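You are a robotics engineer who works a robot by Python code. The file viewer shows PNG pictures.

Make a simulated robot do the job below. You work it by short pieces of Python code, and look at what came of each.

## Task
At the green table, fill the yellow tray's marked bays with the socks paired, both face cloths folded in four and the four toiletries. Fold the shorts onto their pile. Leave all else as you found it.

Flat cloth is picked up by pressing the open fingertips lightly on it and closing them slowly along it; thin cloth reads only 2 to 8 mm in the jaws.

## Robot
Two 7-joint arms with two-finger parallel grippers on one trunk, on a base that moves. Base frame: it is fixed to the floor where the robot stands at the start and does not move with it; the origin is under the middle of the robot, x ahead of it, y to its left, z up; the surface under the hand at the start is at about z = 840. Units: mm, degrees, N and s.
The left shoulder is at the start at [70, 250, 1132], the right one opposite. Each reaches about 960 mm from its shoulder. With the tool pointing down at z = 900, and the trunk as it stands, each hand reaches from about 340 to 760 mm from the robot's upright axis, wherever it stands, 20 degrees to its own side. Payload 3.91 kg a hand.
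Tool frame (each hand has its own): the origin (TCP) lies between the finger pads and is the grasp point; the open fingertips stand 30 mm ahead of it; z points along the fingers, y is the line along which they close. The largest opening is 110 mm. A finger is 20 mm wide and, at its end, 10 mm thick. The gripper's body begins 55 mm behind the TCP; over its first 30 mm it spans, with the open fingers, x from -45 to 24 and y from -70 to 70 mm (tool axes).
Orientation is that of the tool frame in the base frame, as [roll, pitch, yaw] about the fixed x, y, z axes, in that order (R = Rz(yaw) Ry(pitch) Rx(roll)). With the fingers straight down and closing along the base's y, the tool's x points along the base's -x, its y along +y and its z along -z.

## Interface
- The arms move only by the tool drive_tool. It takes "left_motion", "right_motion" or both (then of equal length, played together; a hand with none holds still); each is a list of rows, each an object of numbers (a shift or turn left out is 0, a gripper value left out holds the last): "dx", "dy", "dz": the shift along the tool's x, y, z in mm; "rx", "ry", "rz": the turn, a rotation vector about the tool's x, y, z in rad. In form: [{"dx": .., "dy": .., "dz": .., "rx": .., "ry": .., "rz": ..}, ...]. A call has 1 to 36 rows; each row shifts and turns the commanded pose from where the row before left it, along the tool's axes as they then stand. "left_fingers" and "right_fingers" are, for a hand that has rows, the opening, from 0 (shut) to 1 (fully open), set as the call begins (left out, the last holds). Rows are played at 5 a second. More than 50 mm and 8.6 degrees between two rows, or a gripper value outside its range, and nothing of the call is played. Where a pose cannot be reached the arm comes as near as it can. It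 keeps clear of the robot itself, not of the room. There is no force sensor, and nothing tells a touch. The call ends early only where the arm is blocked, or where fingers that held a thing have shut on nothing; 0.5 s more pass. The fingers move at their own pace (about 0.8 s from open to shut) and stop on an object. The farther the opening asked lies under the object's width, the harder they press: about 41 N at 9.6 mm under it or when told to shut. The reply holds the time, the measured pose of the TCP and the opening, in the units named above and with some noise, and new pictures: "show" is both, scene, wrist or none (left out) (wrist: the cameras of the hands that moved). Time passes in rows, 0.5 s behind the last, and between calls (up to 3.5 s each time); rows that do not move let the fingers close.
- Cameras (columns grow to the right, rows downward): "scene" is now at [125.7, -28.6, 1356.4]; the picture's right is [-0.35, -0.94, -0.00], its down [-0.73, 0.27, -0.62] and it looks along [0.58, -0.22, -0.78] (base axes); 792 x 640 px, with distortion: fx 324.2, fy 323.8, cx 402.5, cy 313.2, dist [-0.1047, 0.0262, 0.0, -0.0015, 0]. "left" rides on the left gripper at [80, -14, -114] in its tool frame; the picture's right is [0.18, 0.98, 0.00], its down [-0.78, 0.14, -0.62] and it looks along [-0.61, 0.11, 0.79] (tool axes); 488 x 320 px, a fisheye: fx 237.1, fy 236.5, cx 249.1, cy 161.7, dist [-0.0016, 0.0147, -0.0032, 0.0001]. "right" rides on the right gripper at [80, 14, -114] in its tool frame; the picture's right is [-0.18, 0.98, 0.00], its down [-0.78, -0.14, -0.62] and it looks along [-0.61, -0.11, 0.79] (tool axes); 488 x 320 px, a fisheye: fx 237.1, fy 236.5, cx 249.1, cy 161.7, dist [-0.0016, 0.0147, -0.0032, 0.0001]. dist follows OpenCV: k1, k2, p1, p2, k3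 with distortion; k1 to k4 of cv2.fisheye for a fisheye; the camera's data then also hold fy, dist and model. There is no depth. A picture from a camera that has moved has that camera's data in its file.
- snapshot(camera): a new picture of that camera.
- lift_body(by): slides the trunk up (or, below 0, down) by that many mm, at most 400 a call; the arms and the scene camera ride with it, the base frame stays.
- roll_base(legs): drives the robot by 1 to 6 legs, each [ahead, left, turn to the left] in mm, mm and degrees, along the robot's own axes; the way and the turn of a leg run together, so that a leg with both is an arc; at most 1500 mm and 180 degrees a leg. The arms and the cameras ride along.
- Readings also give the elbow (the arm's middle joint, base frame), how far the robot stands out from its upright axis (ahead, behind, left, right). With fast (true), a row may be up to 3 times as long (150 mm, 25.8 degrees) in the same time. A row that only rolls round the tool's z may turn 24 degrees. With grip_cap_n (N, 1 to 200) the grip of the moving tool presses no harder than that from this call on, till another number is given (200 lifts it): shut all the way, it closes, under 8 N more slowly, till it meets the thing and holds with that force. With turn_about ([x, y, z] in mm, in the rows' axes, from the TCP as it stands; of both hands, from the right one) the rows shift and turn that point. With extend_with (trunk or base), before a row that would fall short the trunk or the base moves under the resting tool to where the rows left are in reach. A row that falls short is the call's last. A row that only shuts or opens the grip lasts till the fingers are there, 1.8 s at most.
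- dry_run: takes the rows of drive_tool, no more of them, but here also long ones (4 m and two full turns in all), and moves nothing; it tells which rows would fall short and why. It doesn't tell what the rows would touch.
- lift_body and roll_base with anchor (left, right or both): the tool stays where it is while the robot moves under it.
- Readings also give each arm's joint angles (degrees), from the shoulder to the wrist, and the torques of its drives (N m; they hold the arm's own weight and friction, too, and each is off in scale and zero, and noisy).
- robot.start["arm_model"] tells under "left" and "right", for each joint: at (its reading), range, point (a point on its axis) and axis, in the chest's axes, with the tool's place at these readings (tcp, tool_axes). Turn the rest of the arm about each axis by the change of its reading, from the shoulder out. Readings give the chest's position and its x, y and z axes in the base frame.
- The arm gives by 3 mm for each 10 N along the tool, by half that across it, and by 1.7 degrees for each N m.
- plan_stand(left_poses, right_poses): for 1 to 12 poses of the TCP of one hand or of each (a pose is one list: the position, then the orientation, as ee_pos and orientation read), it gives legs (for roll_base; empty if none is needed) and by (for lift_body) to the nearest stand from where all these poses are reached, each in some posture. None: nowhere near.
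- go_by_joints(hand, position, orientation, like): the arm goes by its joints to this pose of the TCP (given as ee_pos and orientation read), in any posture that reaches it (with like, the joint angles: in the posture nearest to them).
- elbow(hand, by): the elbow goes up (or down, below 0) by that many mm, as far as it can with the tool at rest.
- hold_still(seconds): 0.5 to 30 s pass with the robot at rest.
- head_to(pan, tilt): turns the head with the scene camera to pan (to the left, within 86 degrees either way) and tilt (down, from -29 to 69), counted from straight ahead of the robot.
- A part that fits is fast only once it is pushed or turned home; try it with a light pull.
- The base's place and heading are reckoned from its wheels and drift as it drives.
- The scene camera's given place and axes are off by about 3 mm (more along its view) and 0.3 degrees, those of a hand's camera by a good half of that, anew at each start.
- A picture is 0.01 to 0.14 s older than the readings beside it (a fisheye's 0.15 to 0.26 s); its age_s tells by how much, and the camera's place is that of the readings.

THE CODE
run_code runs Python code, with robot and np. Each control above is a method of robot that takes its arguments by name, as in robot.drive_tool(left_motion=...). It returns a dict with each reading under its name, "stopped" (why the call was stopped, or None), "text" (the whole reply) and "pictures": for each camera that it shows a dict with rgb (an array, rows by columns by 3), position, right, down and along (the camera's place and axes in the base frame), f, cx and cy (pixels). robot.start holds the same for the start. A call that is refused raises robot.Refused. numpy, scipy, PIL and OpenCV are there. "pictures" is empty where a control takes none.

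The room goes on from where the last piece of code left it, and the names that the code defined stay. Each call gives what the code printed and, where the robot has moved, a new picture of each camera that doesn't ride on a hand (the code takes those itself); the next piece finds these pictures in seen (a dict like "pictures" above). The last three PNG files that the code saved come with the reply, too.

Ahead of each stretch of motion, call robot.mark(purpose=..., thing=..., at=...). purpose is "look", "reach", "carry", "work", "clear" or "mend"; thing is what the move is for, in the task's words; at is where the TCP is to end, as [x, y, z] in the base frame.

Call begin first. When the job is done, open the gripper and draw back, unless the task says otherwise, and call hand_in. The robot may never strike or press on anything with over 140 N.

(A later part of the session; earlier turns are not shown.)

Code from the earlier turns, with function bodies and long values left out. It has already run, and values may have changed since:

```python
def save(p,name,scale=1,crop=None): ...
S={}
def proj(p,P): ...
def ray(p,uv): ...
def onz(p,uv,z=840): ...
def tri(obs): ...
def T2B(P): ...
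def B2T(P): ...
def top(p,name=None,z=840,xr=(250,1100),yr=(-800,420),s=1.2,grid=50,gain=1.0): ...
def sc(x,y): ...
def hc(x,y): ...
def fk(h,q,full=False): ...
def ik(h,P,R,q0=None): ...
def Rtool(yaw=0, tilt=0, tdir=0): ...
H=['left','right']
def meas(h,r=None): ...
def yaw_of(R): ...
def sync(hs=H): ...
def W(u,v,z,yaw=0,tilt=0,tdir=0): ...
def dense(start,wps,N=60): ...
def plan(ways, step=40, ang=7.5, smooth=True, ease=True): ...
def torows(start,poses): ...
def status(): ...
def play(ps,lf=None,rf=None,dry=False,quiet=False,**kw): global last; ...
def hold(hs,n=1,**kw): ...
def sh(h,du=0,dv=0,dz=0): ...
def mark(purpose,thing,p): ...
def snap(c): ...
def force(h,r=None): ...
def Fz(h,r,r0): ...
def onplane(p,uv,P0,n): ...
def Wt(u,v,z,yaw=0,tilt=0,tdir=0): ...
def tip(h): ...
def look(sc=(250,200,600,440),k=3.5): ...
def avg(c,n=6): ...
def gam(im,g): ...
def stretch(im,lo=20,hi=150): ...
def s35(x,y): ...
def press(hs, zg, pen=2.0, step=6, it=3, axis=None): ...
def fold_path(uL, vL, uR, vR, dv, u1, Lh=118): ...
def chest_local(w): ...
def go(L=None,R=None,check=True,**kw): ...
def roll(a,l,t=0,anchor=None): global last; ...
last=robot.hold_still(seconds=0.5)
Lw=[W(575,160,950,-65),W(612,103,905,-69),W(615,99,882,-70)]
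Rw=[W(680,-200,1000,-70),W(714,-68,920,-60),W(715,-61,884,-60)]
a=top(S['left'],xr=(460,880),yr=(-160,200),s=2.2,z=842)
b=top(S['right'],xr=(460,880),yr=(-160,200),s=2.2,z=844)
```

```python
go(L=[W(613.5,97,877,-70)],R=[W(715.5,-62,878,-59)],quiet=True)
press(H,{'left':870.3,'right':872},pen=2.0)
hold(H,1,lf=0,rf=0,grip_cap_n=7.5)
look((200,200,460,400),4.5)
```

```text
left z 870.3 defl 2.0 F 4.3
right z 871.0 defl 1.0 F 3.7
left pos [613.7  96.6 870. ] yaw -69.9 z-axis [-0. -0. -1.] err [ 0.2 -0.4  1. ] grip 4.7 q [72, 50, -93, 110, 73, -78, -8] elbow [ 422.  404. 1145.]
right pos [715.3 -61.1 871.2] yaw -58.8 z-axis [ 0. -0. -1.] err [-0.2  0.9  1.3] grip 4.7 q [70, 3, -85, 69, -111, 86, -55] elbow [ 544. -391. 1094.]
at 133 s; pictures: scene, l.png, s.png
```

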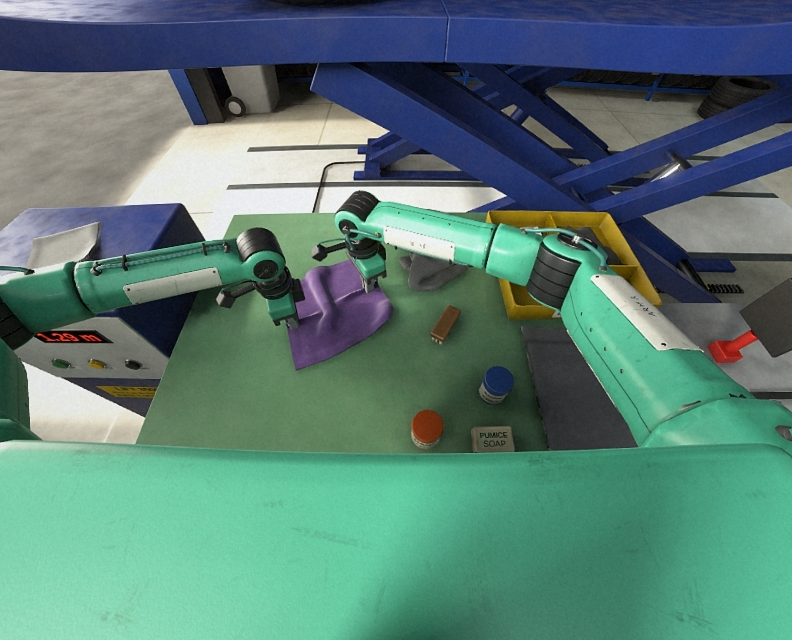

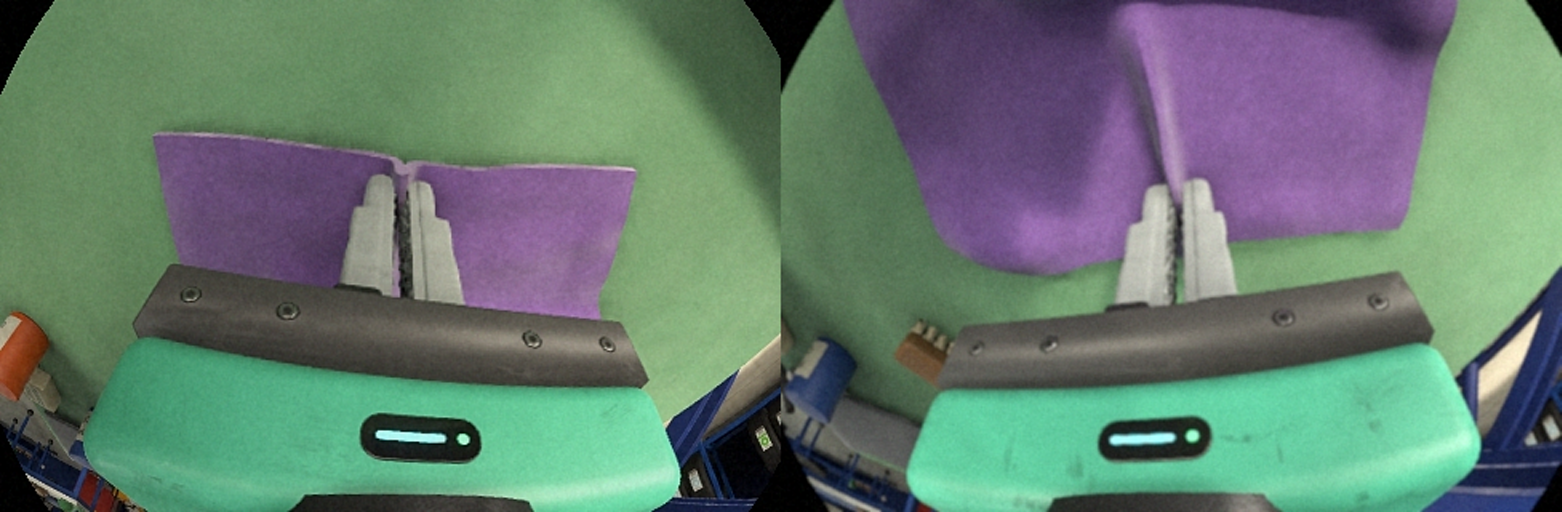

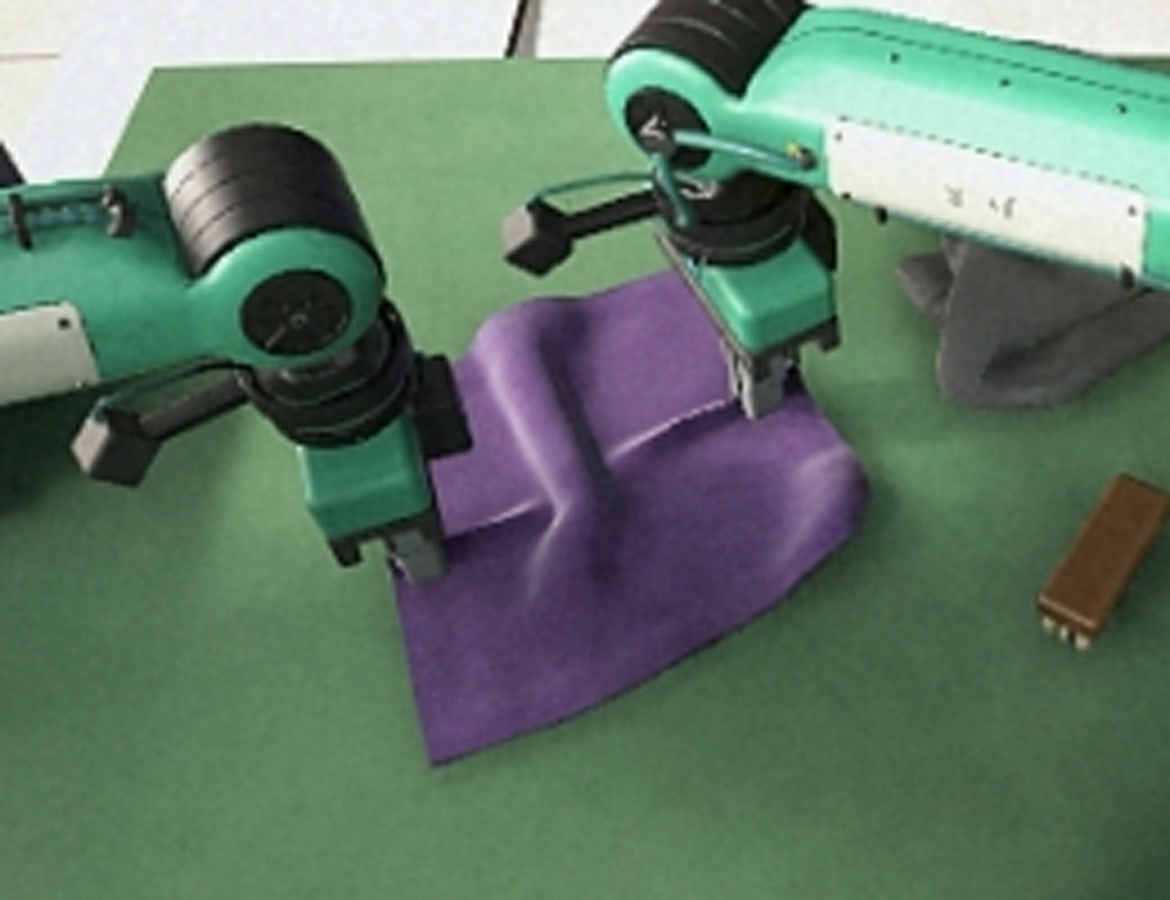

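```python
def pair(c,ang,d,z,tilt=0,off=(4,-3)):
    # c centre, ang = yaw of both tools (-90: line along v), d true spacing
    a=np.radians(ang); n=np.array([-np.cos(a),-np.sin(a)])  # right -> left
    l=np.array(c)+n*d/2+np.array(off)/2; r=np.array(c)-n*d/2-np.array(off)/2
    return Wt(l[0],l[1],z,ang,tilt,ang+90),Wt(r[0],r[1],z,ang,tilt,ang+90)
ws=[pair((664,18),-58,206,862),pair((665,25),-62,209,920),pair((675,50),-82,209,975,5),pair((680,58),-90,209,962,12)]
Lw=[w[0] for w in ws];Rw=[w[1] for w in ws]
mark('work','purple face cloth, first fold',[675,58,990])
go(L=Lw,R=Rw,step=22,grip_cap_n=25)
look((200,160,460,380),4.5)
```

```text
left pos [676.  160.2 990.5] yaw -90.0 z-axis [ 0.21 -0.   -0.98] err [ 0.3 -0.8 -0.8] grip 4.0 q [82, 58, -88, 111, 74, -80, -37] elbow [ 390.  439. 1200.]
right pos [672.2 -44.3 991. ] yaw -89.9 z-axis [ 0.2   0.01 -0.98] err [ 0.4  0.7 -0.3] grip 4.1 q [75, 5, -80, 89, -117, 96, -10] elbow [ 556. -408. 1134.]
at 135 s; pictures: scene, l.png, s.png
```

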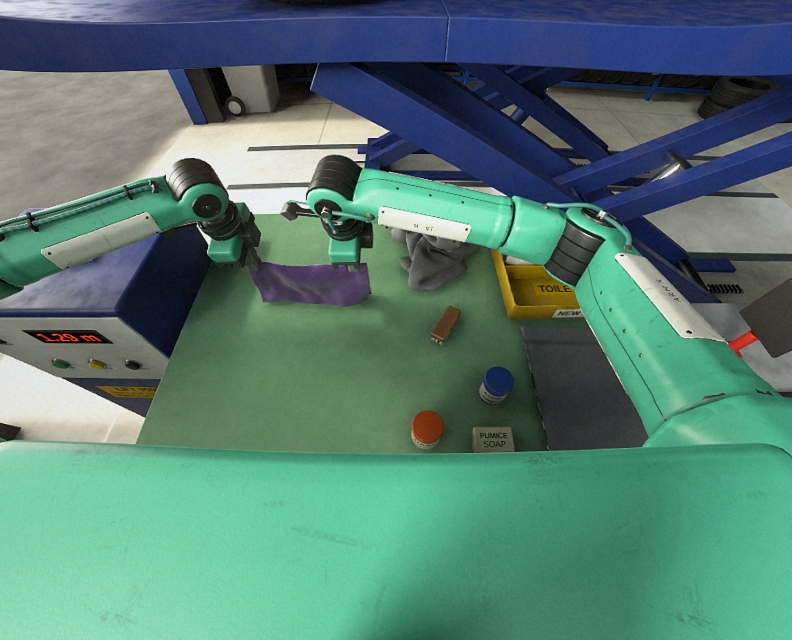

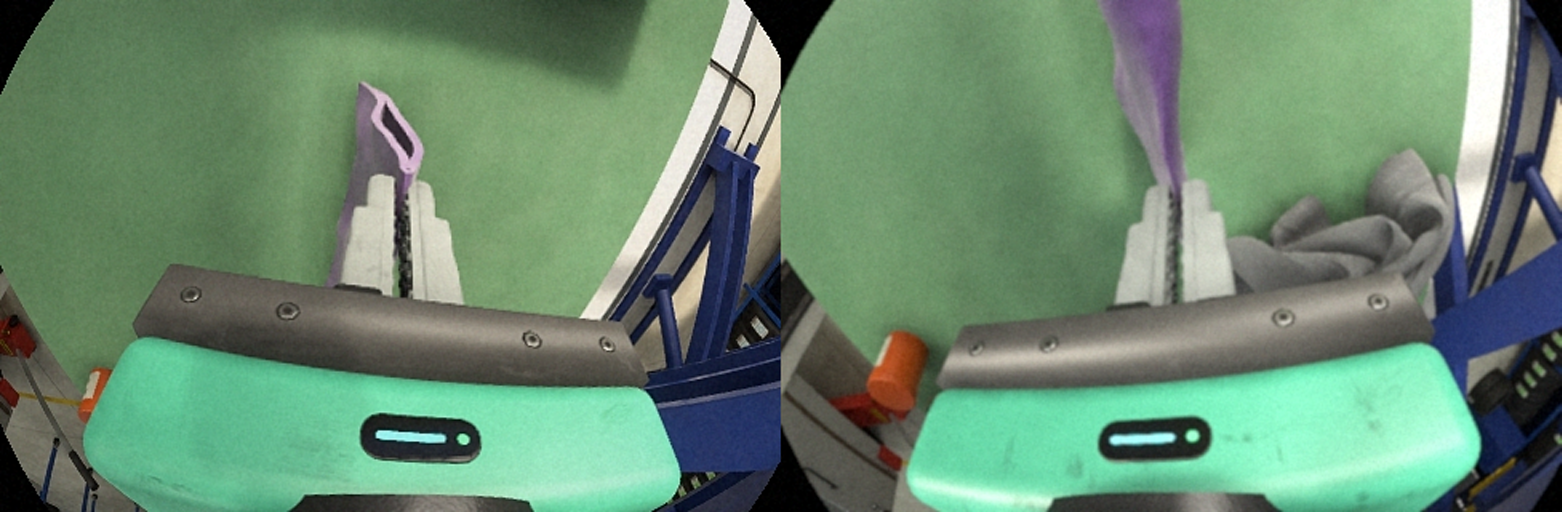

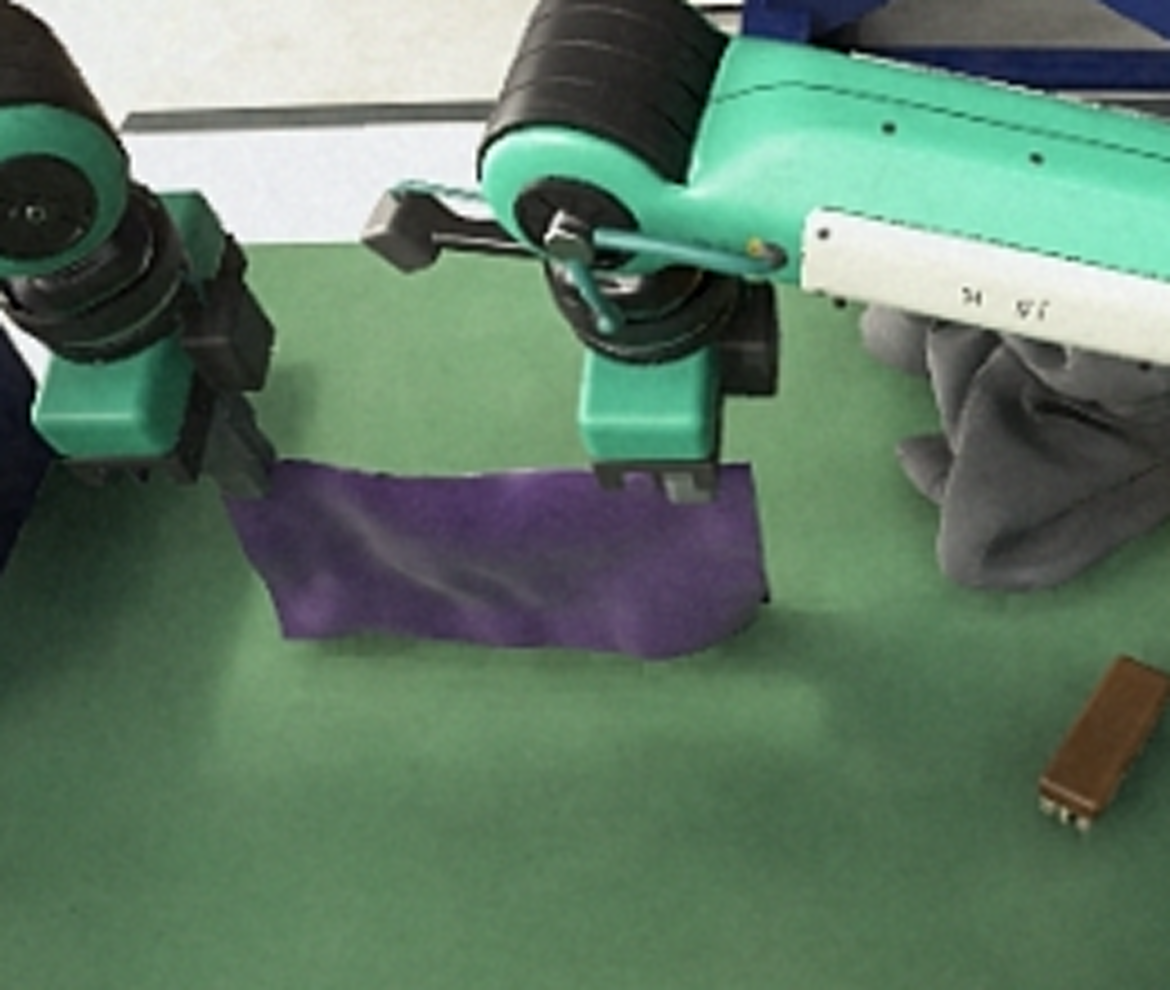

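```python
S['scene']=avg('scene',10)
save(gam(S['scene']['rgb'],1.5),'s.png',10,(250,250,385,320))
for h in H: print(h,Fz(h,last,last))
```

```text
left [-0. -0. -0.]
right [-0. -0. -0.]
at 137 s; pictures: s.png
```

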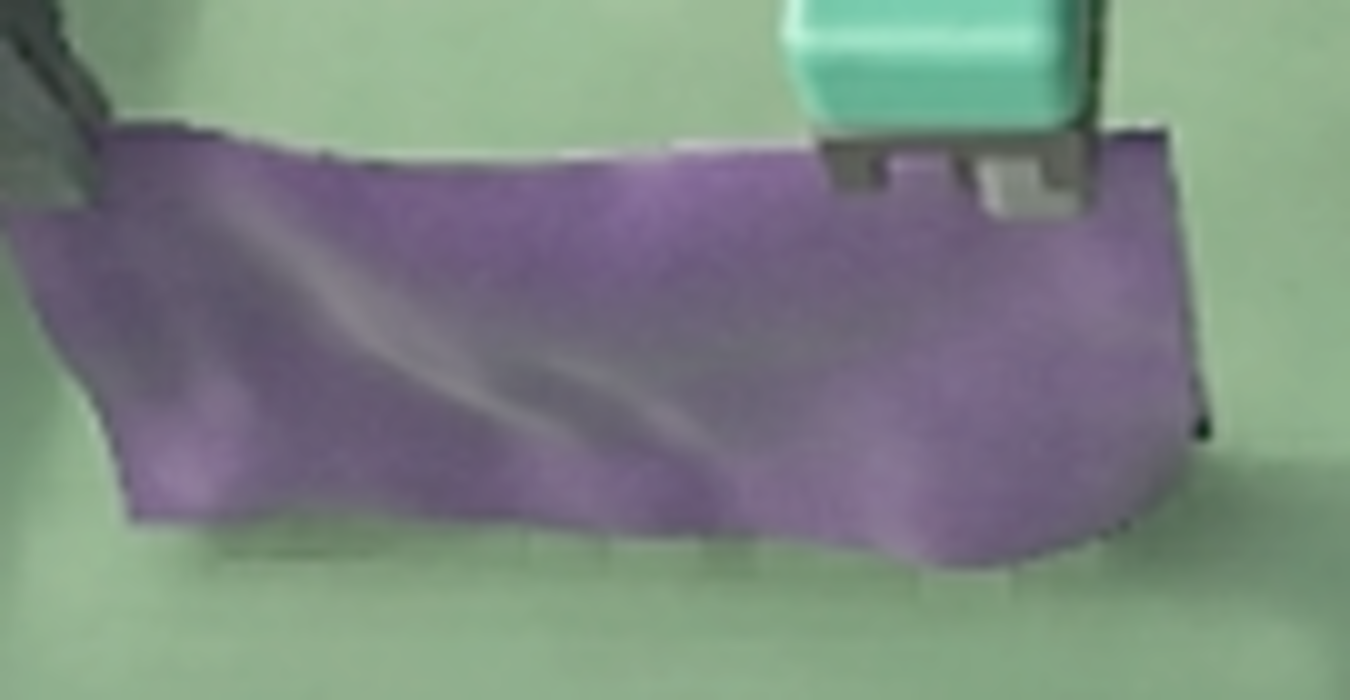

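```python
Lh=109;u0=680
ws=[pair((u0+du,58),-90,213,840+hh,tl) for du,hh,tl in [(-25,Lh-5,20),(-60,Lh-30,30),(-100,50,40),(-135,22,45)]]
Lw=[w[0] for w in ws];Rw=[w[1] for w in ws]
mark('work','purple face cloth, first fold',[524,58,883])
go(L=Lw,R=Rw,step=18,ang=6)
look((200,230,460,420),4.5)
```

```text
left pos [525.9 162.2 882.8] yaw -90.2 z-axis [ 0.71  0.   -0.71] err [ 0.1 -0.8 -0.4] grip 4.0 q [54, 73, -99, 138, 1, -65, 2] elbow [ 271.  485. 1151.]
right pos [522.2 -47.3 882.9] yaw -90.1 z-axis [ 0.71  0.   -0.71] err [ 0.4 -0.3 -0.3] grip 4.0 q [80, -4, -118, 113, -147, 96, 38] elbow [ 559. -346. 1157.]
at 139 s; pictures: scene, l.png, s.png
```

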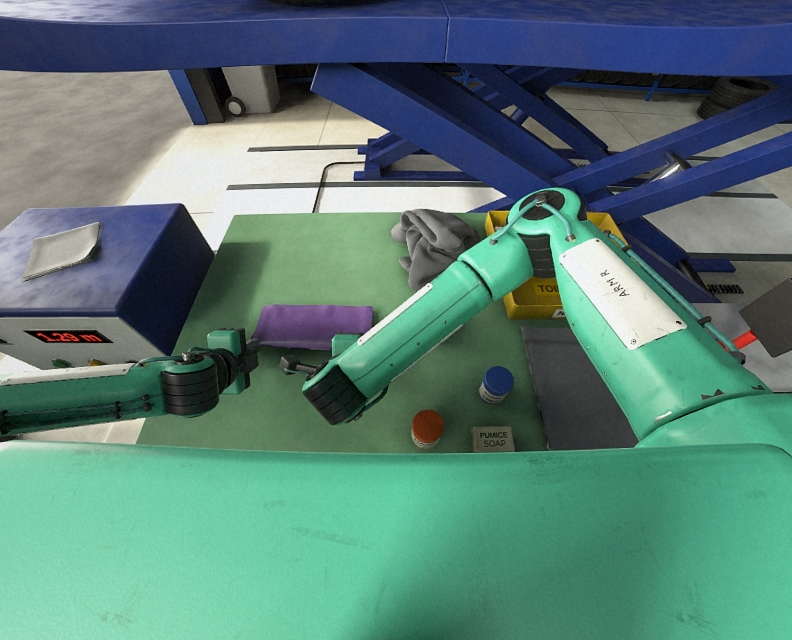

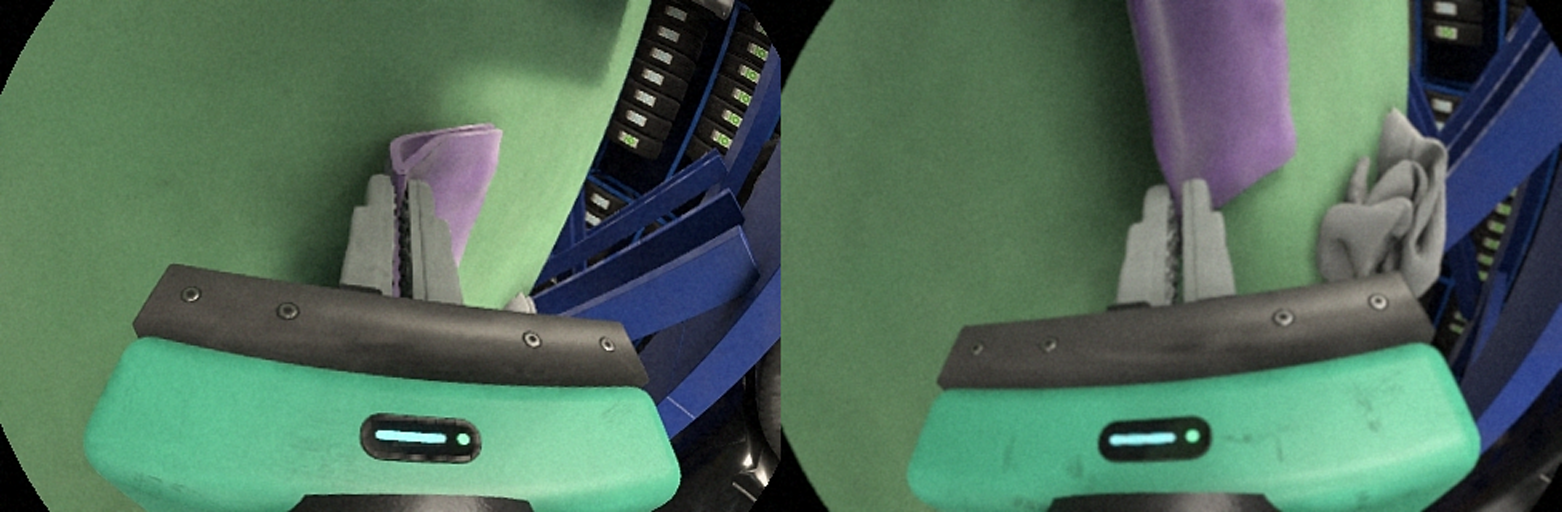

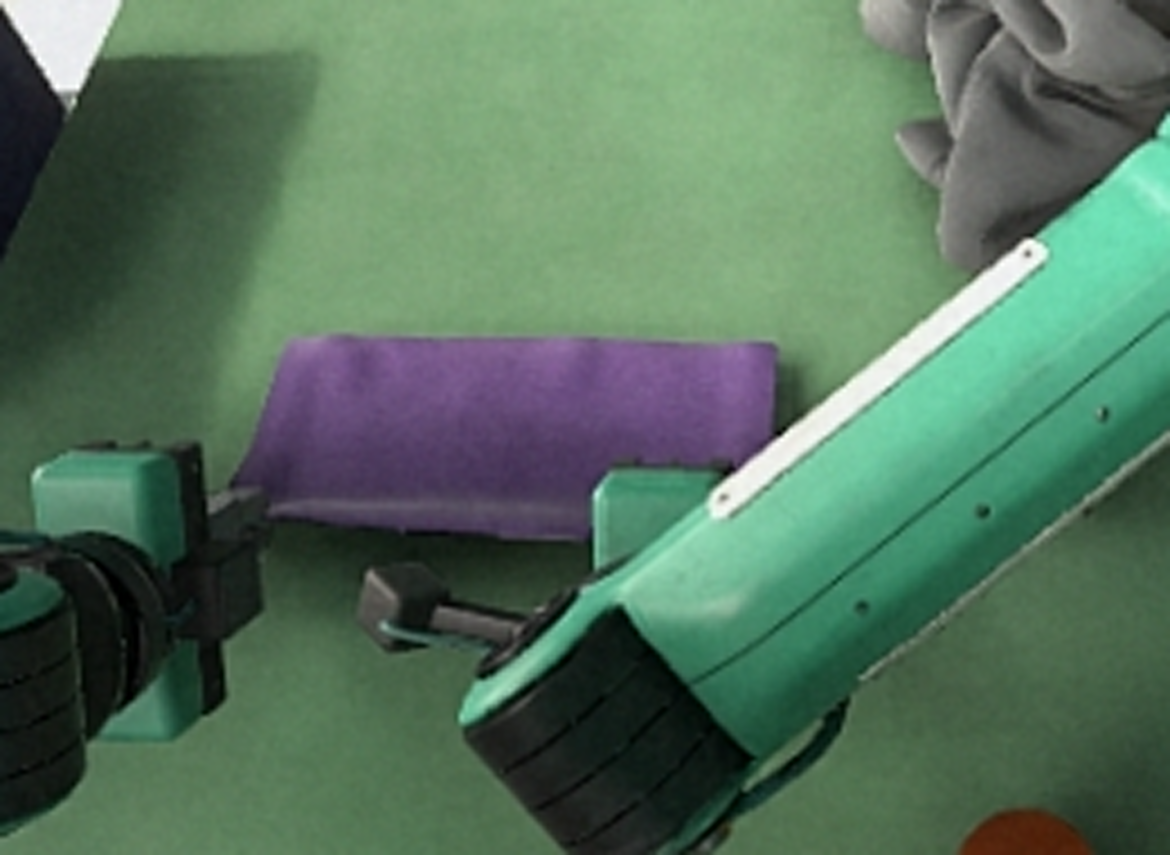

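```python
mark('clear','purple face cloth',[590,55,945])
Lw=[sh('left',-14,0,4),sh('left',-34,0,20),Wt(505,180,915,-85,30),Wt(500,235,975,-60,10),Wt(505,265,1000,-45,0)]
Rw=[sh('right',-14,0,4),sh('right',-34,0,20),Wt(505,-42,915,-85,30),Wt(550,5,935,-40,10),Wt(590,55,915,0,0)]
hold(H,1,lf=20,rf=20,quiet=True)
go(L=Lw,R=Rw,step=30)
S['right']=avg('right',3);S['scene']=avg('scene',3)
a=top(S['right'],xr=(480,720),yr=(-120,230),s=2.2,z=846,gain=1.4);b=top(S['scene'],xr=(480,720),yr=(-120,230),s=2.2,z=846,gain=1.4)
save(np.hstack([a,b]),'r.png')
```

```text
Traceback (most recent call last):
  File "code55", line 6, in <module>
    go(L=Lw,R=Rw,step=30)
    ~~^^^^^^^^^^^^^^^^^^^
  File "code40", line 9, in go
    if 'every row is in reach' not in r['text']: raise RuntimeError('dry run: '+r['text'])
                                                 ^^^^^^^^^^^^^^^^^^^^^^^^^^^^^^^^^^^^^^^^^
RuntimeError: dry run: left hand would fall short: row 2, 3, 4, 5, 6, 7, 8 (row 2: joint 4 at its end (1 is at the shoulder); short by 4.0 mm and 0.0 degrees; another posture of the arm reaches the last pose; with extend_with the robot looks for a place from which the rows are in reach)
at 140 s; pictures: scene
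```

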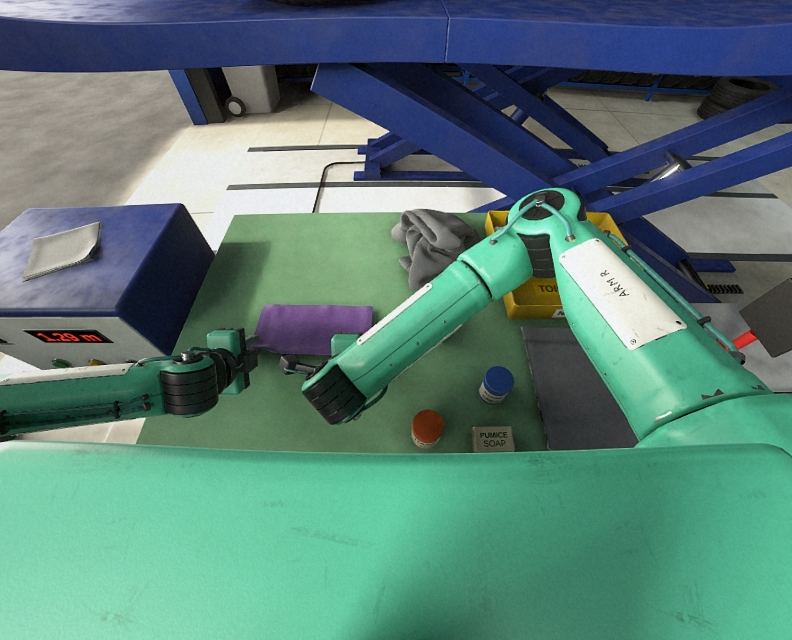

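```python
Lw=[Wt(536,170,864,-90,38),Wt(522,190,876,-90,28),Wt(510,215,915,-85,15),Wt(505,245,975,-60,4),Wt(505,265,1000,-45,0)]
go(L=Lw,R=Rw,step=30)
S['right']=avg('right',3);S['scene']=avg('scene',3)
a=top(S['right'],xr=(480,720),yr=(-120,230),s=2.2,z=846,gain=1.4);b=top(S['scene'],xr=(480,720),yr=(-120,230),s=2.2,z=846,gain=1.4)
save(np.hstack([a,b]),'r.png')
```

```text
left pos [ 505.1  265.  1030. ] yaw -45.0 z-axis [-0. -0. -1.] err [ 0.1 -0.   0. ] grip 20.0 q [79, 85, -80, 129, 88, -90, -1] elbow [ 221.  504. 1224.]
right pos [590.3  55.5 944.8] yaw -0.2 z-axis [-0. -0. -1.] err [ 0.3  0.5 -0.2] grip 20.0 q [87, -9, -100, 80, -92, 80, -91] elbow [ 559. -310. 1205.]
at 144 s; pictures: scene, r.png
```

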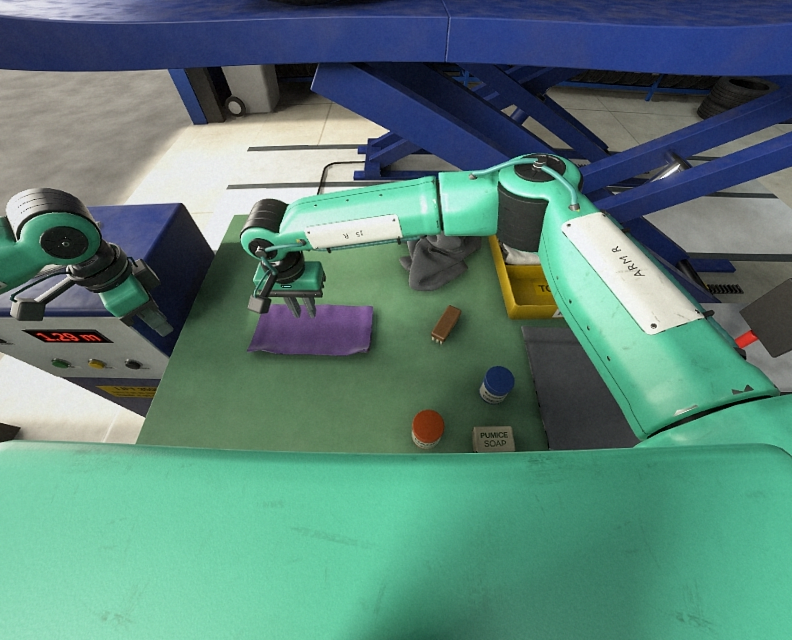

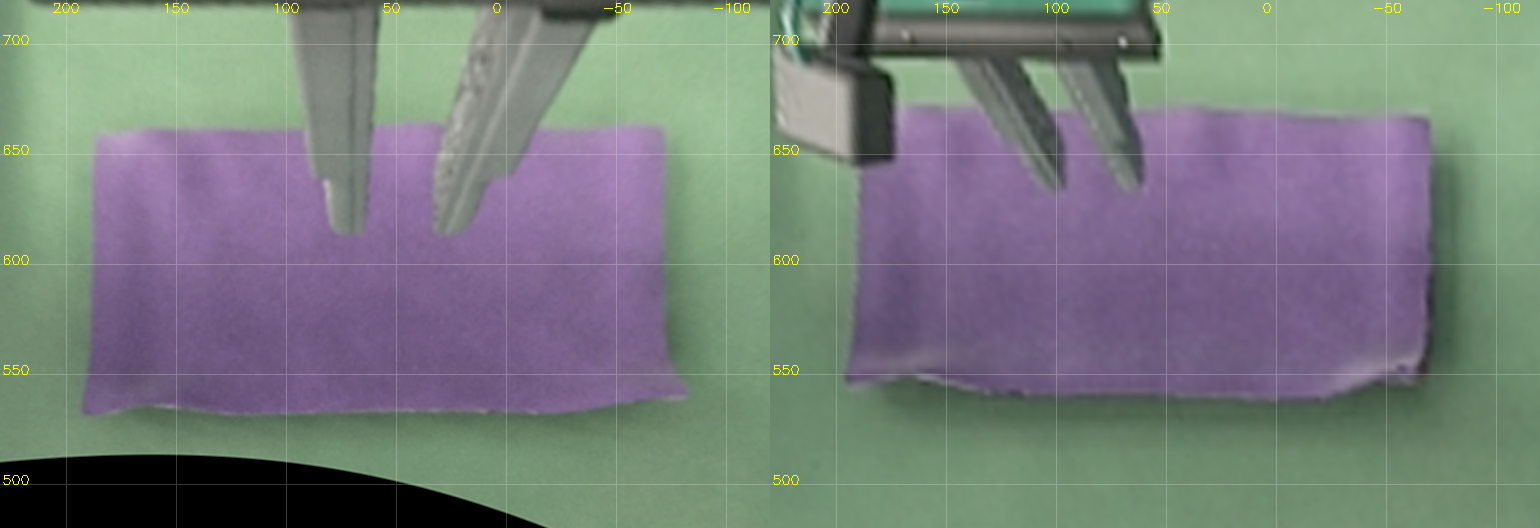

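```python
mark('reach','purple face cloth, second fold line',[594,57,874])
go(R=[W(594,57,884,0)],rf=48,step=25,quiet=True)
press(['right'],{'right':874.8},pen=2.4)
hold(['right'],1,rf=0,grip_cap_n=7.5)
look((180,230,440,420),4)
```

```text
right z 875.2 defl 2.8 F 9.7
left pos [ 504.5  265.  1030. ] yaw -45.1 z-axis [-0. -0. -1.] err [-0.5 -0.   0. ] grip 20.0 q [79, 85, -80, 129, 88, -90, -1] elbow [ 221.  504. 1224.]
right pos [594.   58.2 875.3] yaw 0.2 z-axis [ 0.01 -0.   -1.  ] err [-0.   1.2  3.3] grip 15.1 q [81, -11, -105, 74, -96, 75, -93] elbow [ 553. -299. 1165.]
at 149 s; pictures: scene, l.png, s.png
```

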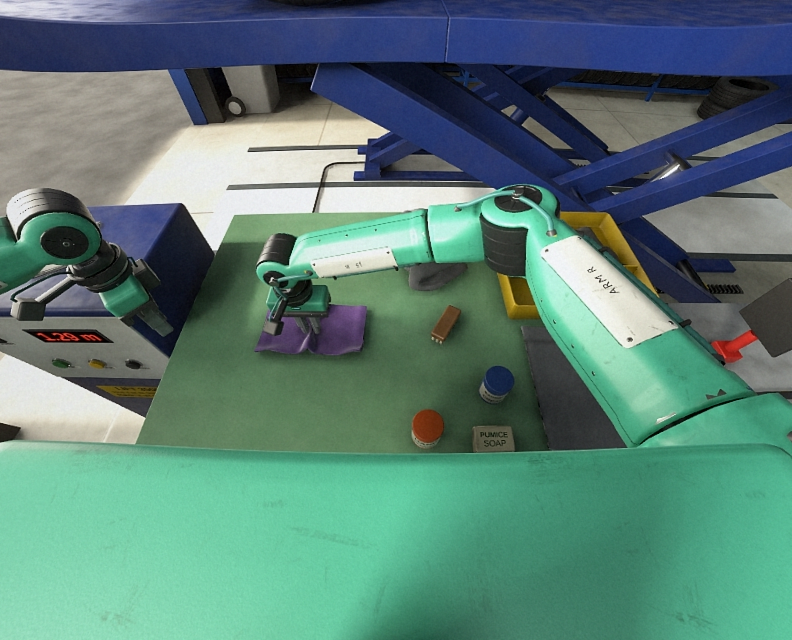

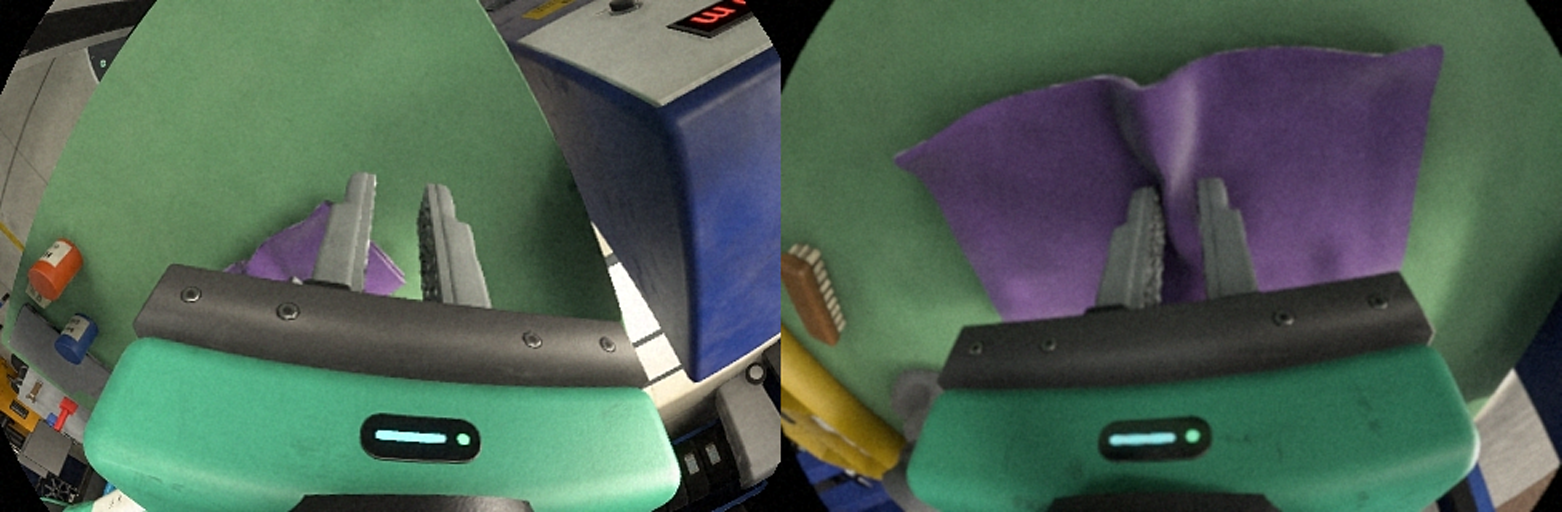

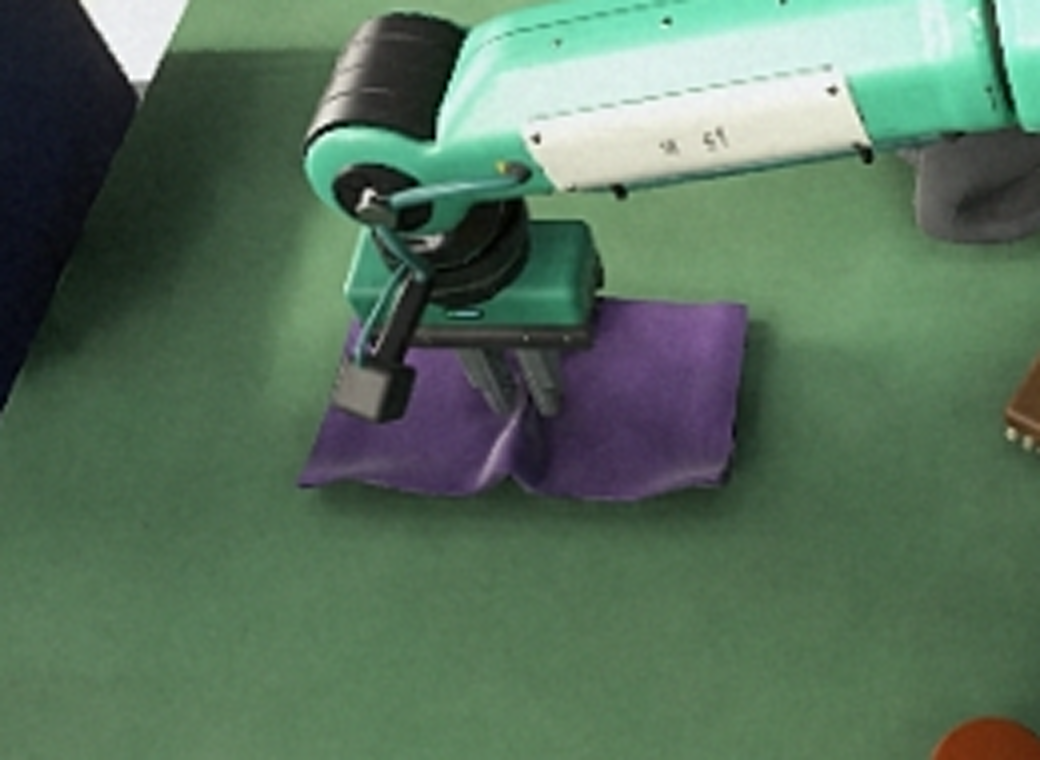

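```python
mark('carry','purple face cloth to the CLOTHS bay',[930,-475,1055])
hold(['right'],1,grip_cap_n=35,quiet=True)
go(R=[W(594,57,970,0),W(615,-10,1040,-15),Wt(690,-190,1060,-50,10),Wt(830,-420,1060,-85,25),Wt(945,-475,1035,-90,31)],step=34)
last=robot.hold_still(seconds=0.5)
look((450,110,700,340),5)
a=top(S['right'],xr=(720,1080),yr=(-620,-330),s=2.4,z=893);b=top(S['scene'],xr=(720,1080),yr=(-620,-330),s=2.4,z=893)
save(np.hstack([a,b]),'r.png')
```

```text
left pos [ 504.9  264.6 1029.9] yaw -45.1 z-axis [-0. -0. -1.] err [-0.1 -0.4 -0.1] grip 20.0 q [79, 85, -80, 129, 88, -89, -1] elbow [ 219.  505. 1225.]
right pos [ 929.3 -474.8 1060.2] yaw -90.0 z-axis [ 0.51 -0.   -0.86] err [-0.2  0.2 -0.5] grip 7.8 q [92, 39, -95, 67, -103, 60, -58] elbow [ 491. -629. 1242.]
at 156 s; pictures: scene, l.png, s.png, r.png
```

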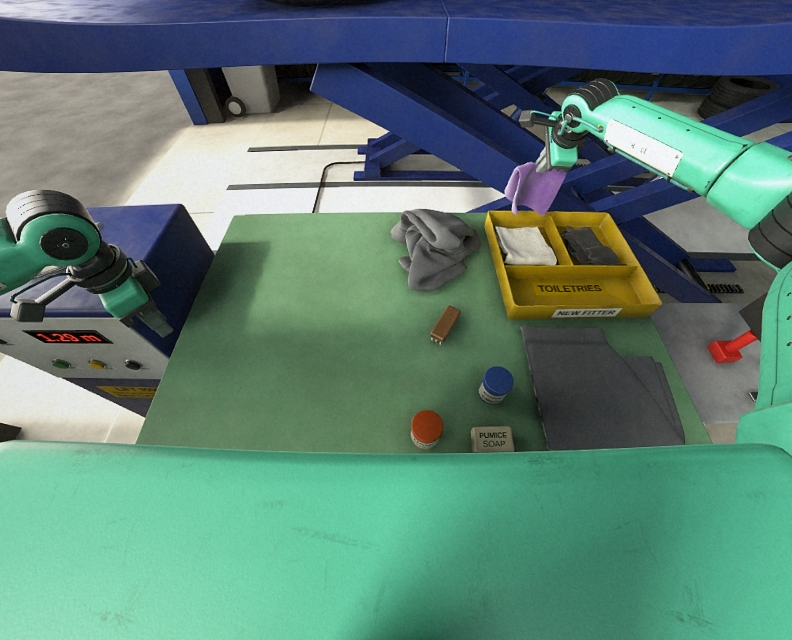

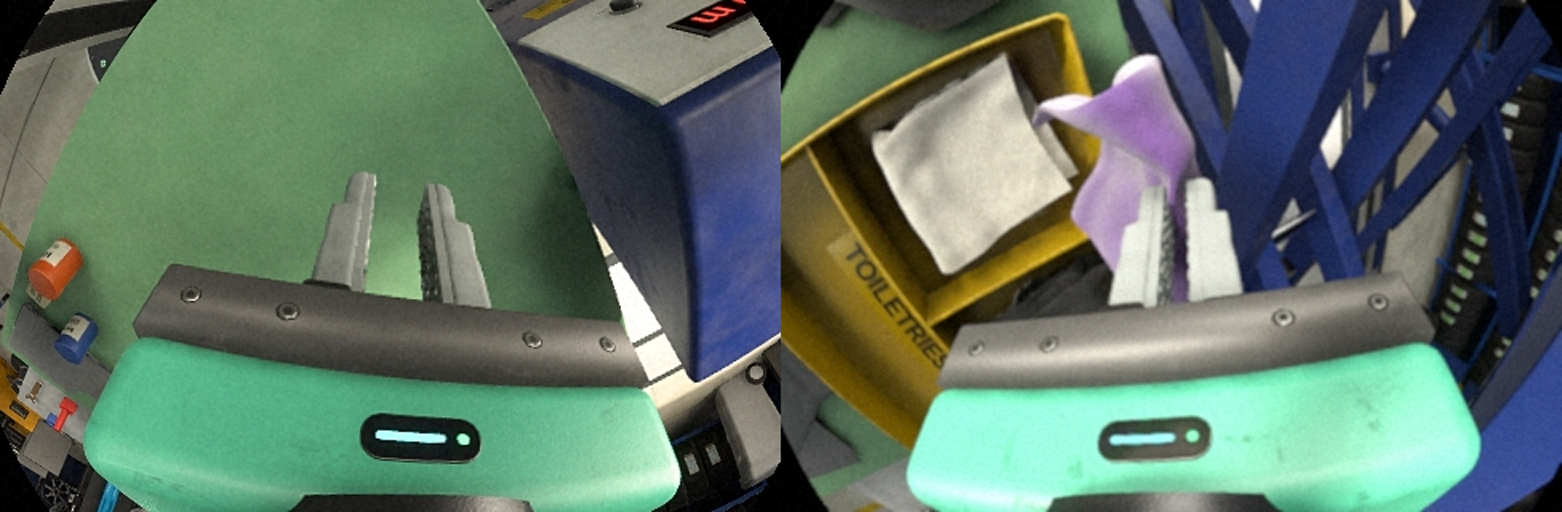

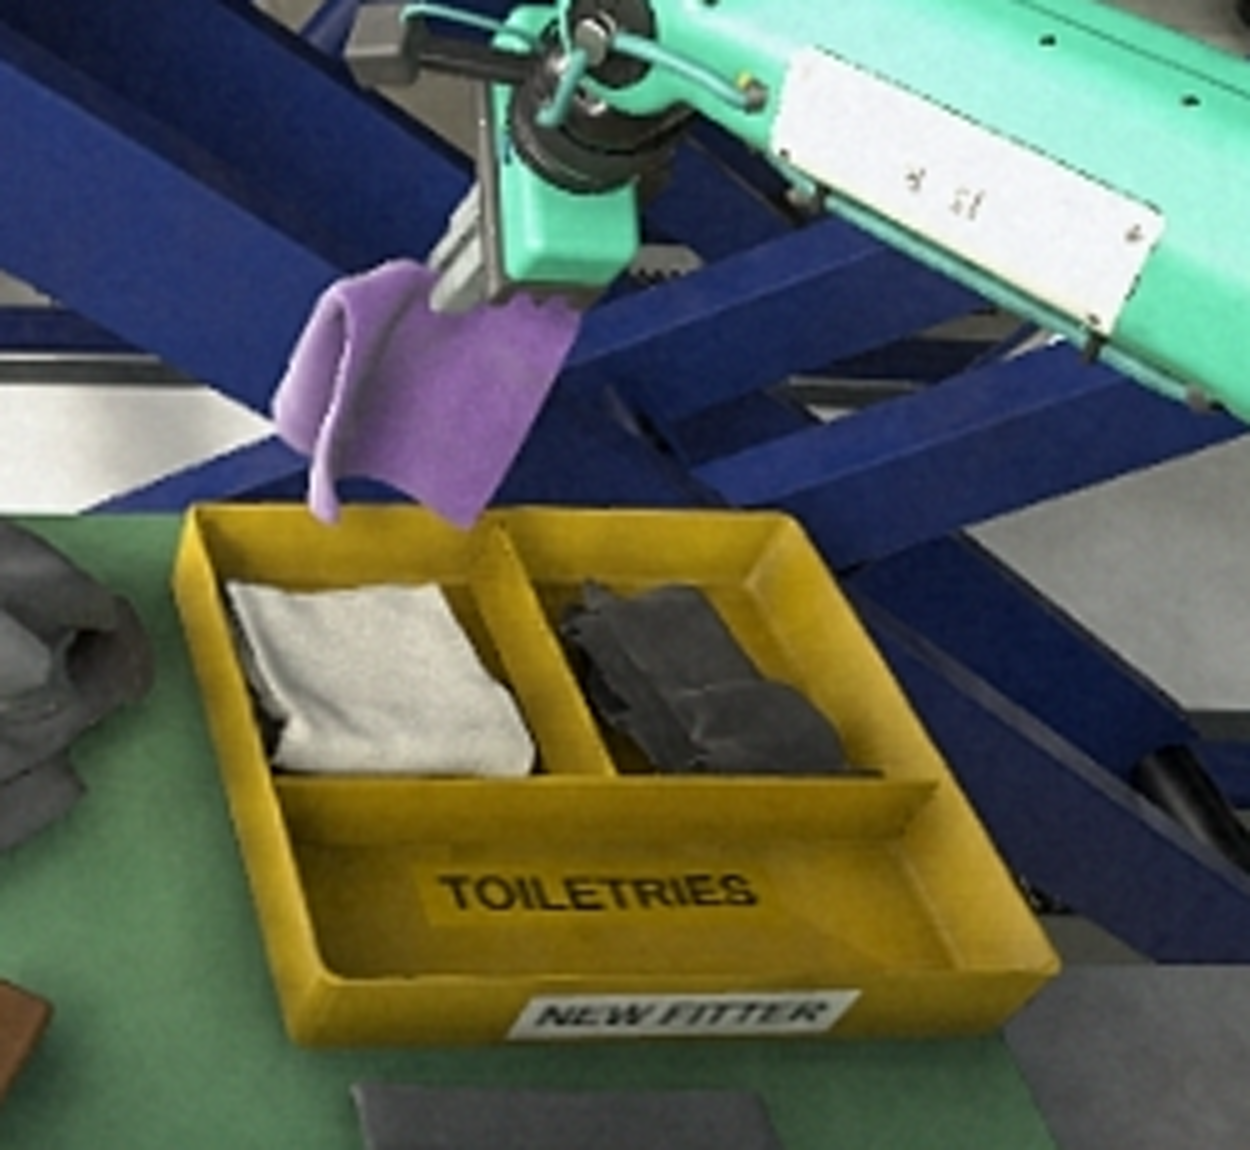

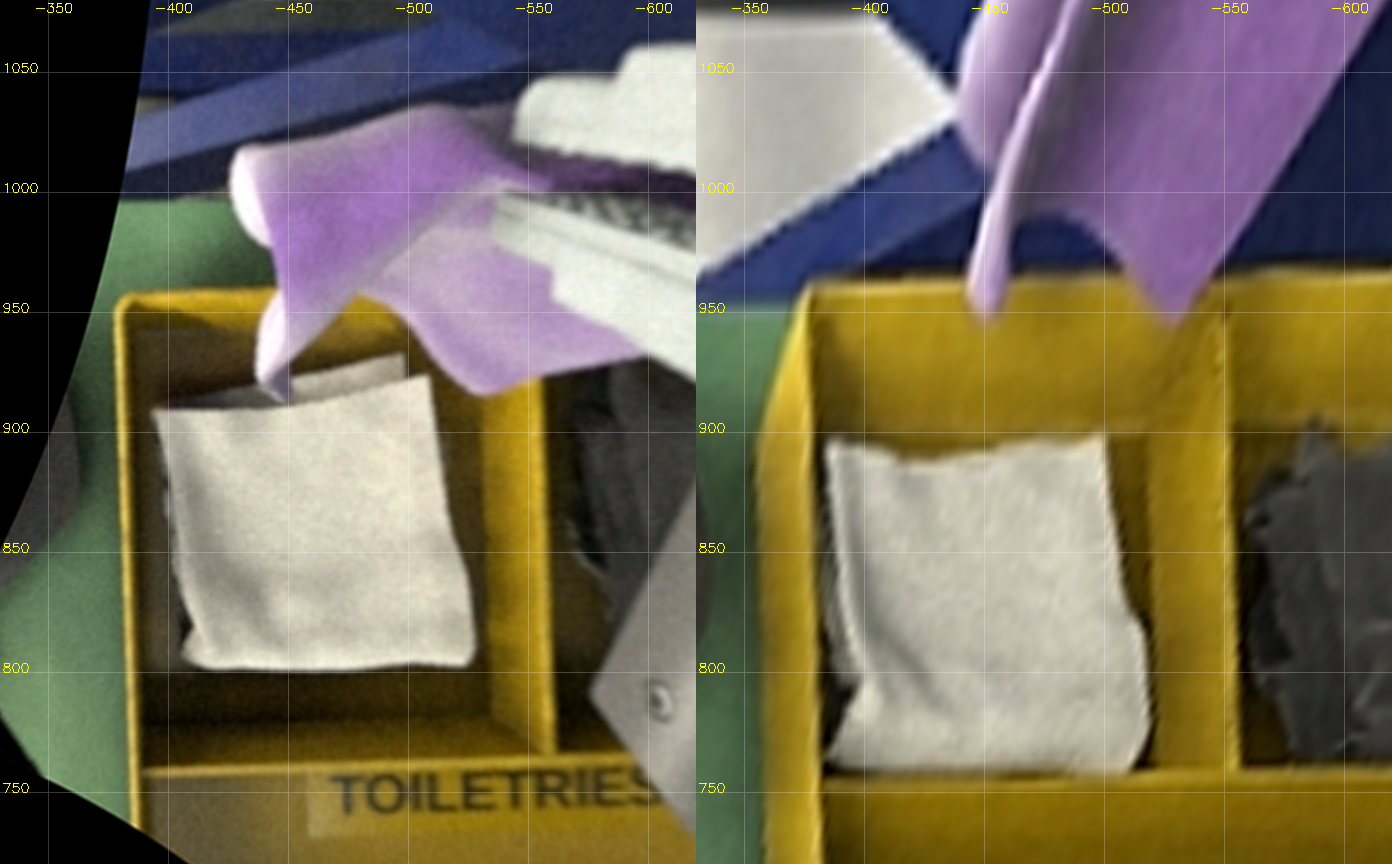

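```python
mark('carry','purple face cloth into the CLOTHS bay',[806,-473,914])
Rw=[Wt(1012,-473,1008,-90,34),Wt(1006,-473,972,-90,36),Wt(960,-473,952,-90,39),Wt(905,-473,925,-90,43),Wt(860,-473,905,-90,46),Wt(828,-473,893,-90,46)]
go(R=Rw,step=22)
look((450,150,700,340),5)
```

```text
left pos [ 505.   264.3 1030.1] yaw -45.1 z-axis [-0. -0. -1.] err [ 0.  -0.7  0.1] grip 20.0 q [79, 85, -80, 129, 88, -90, -1] elbow [ 220.  505. 1224.]
right pos [ 806.1 -471.8  913. ] yaw -90.2 z-axis [ 0.72 -0.   -0.69] err [-0.3  1.2 -0.8] grip 7.5 q [75, 55, -97, 98, -148, 46, -19] elbow [ 406. -708. 1165.]
at 160 s; pictures: scene, l.png, s.png
```

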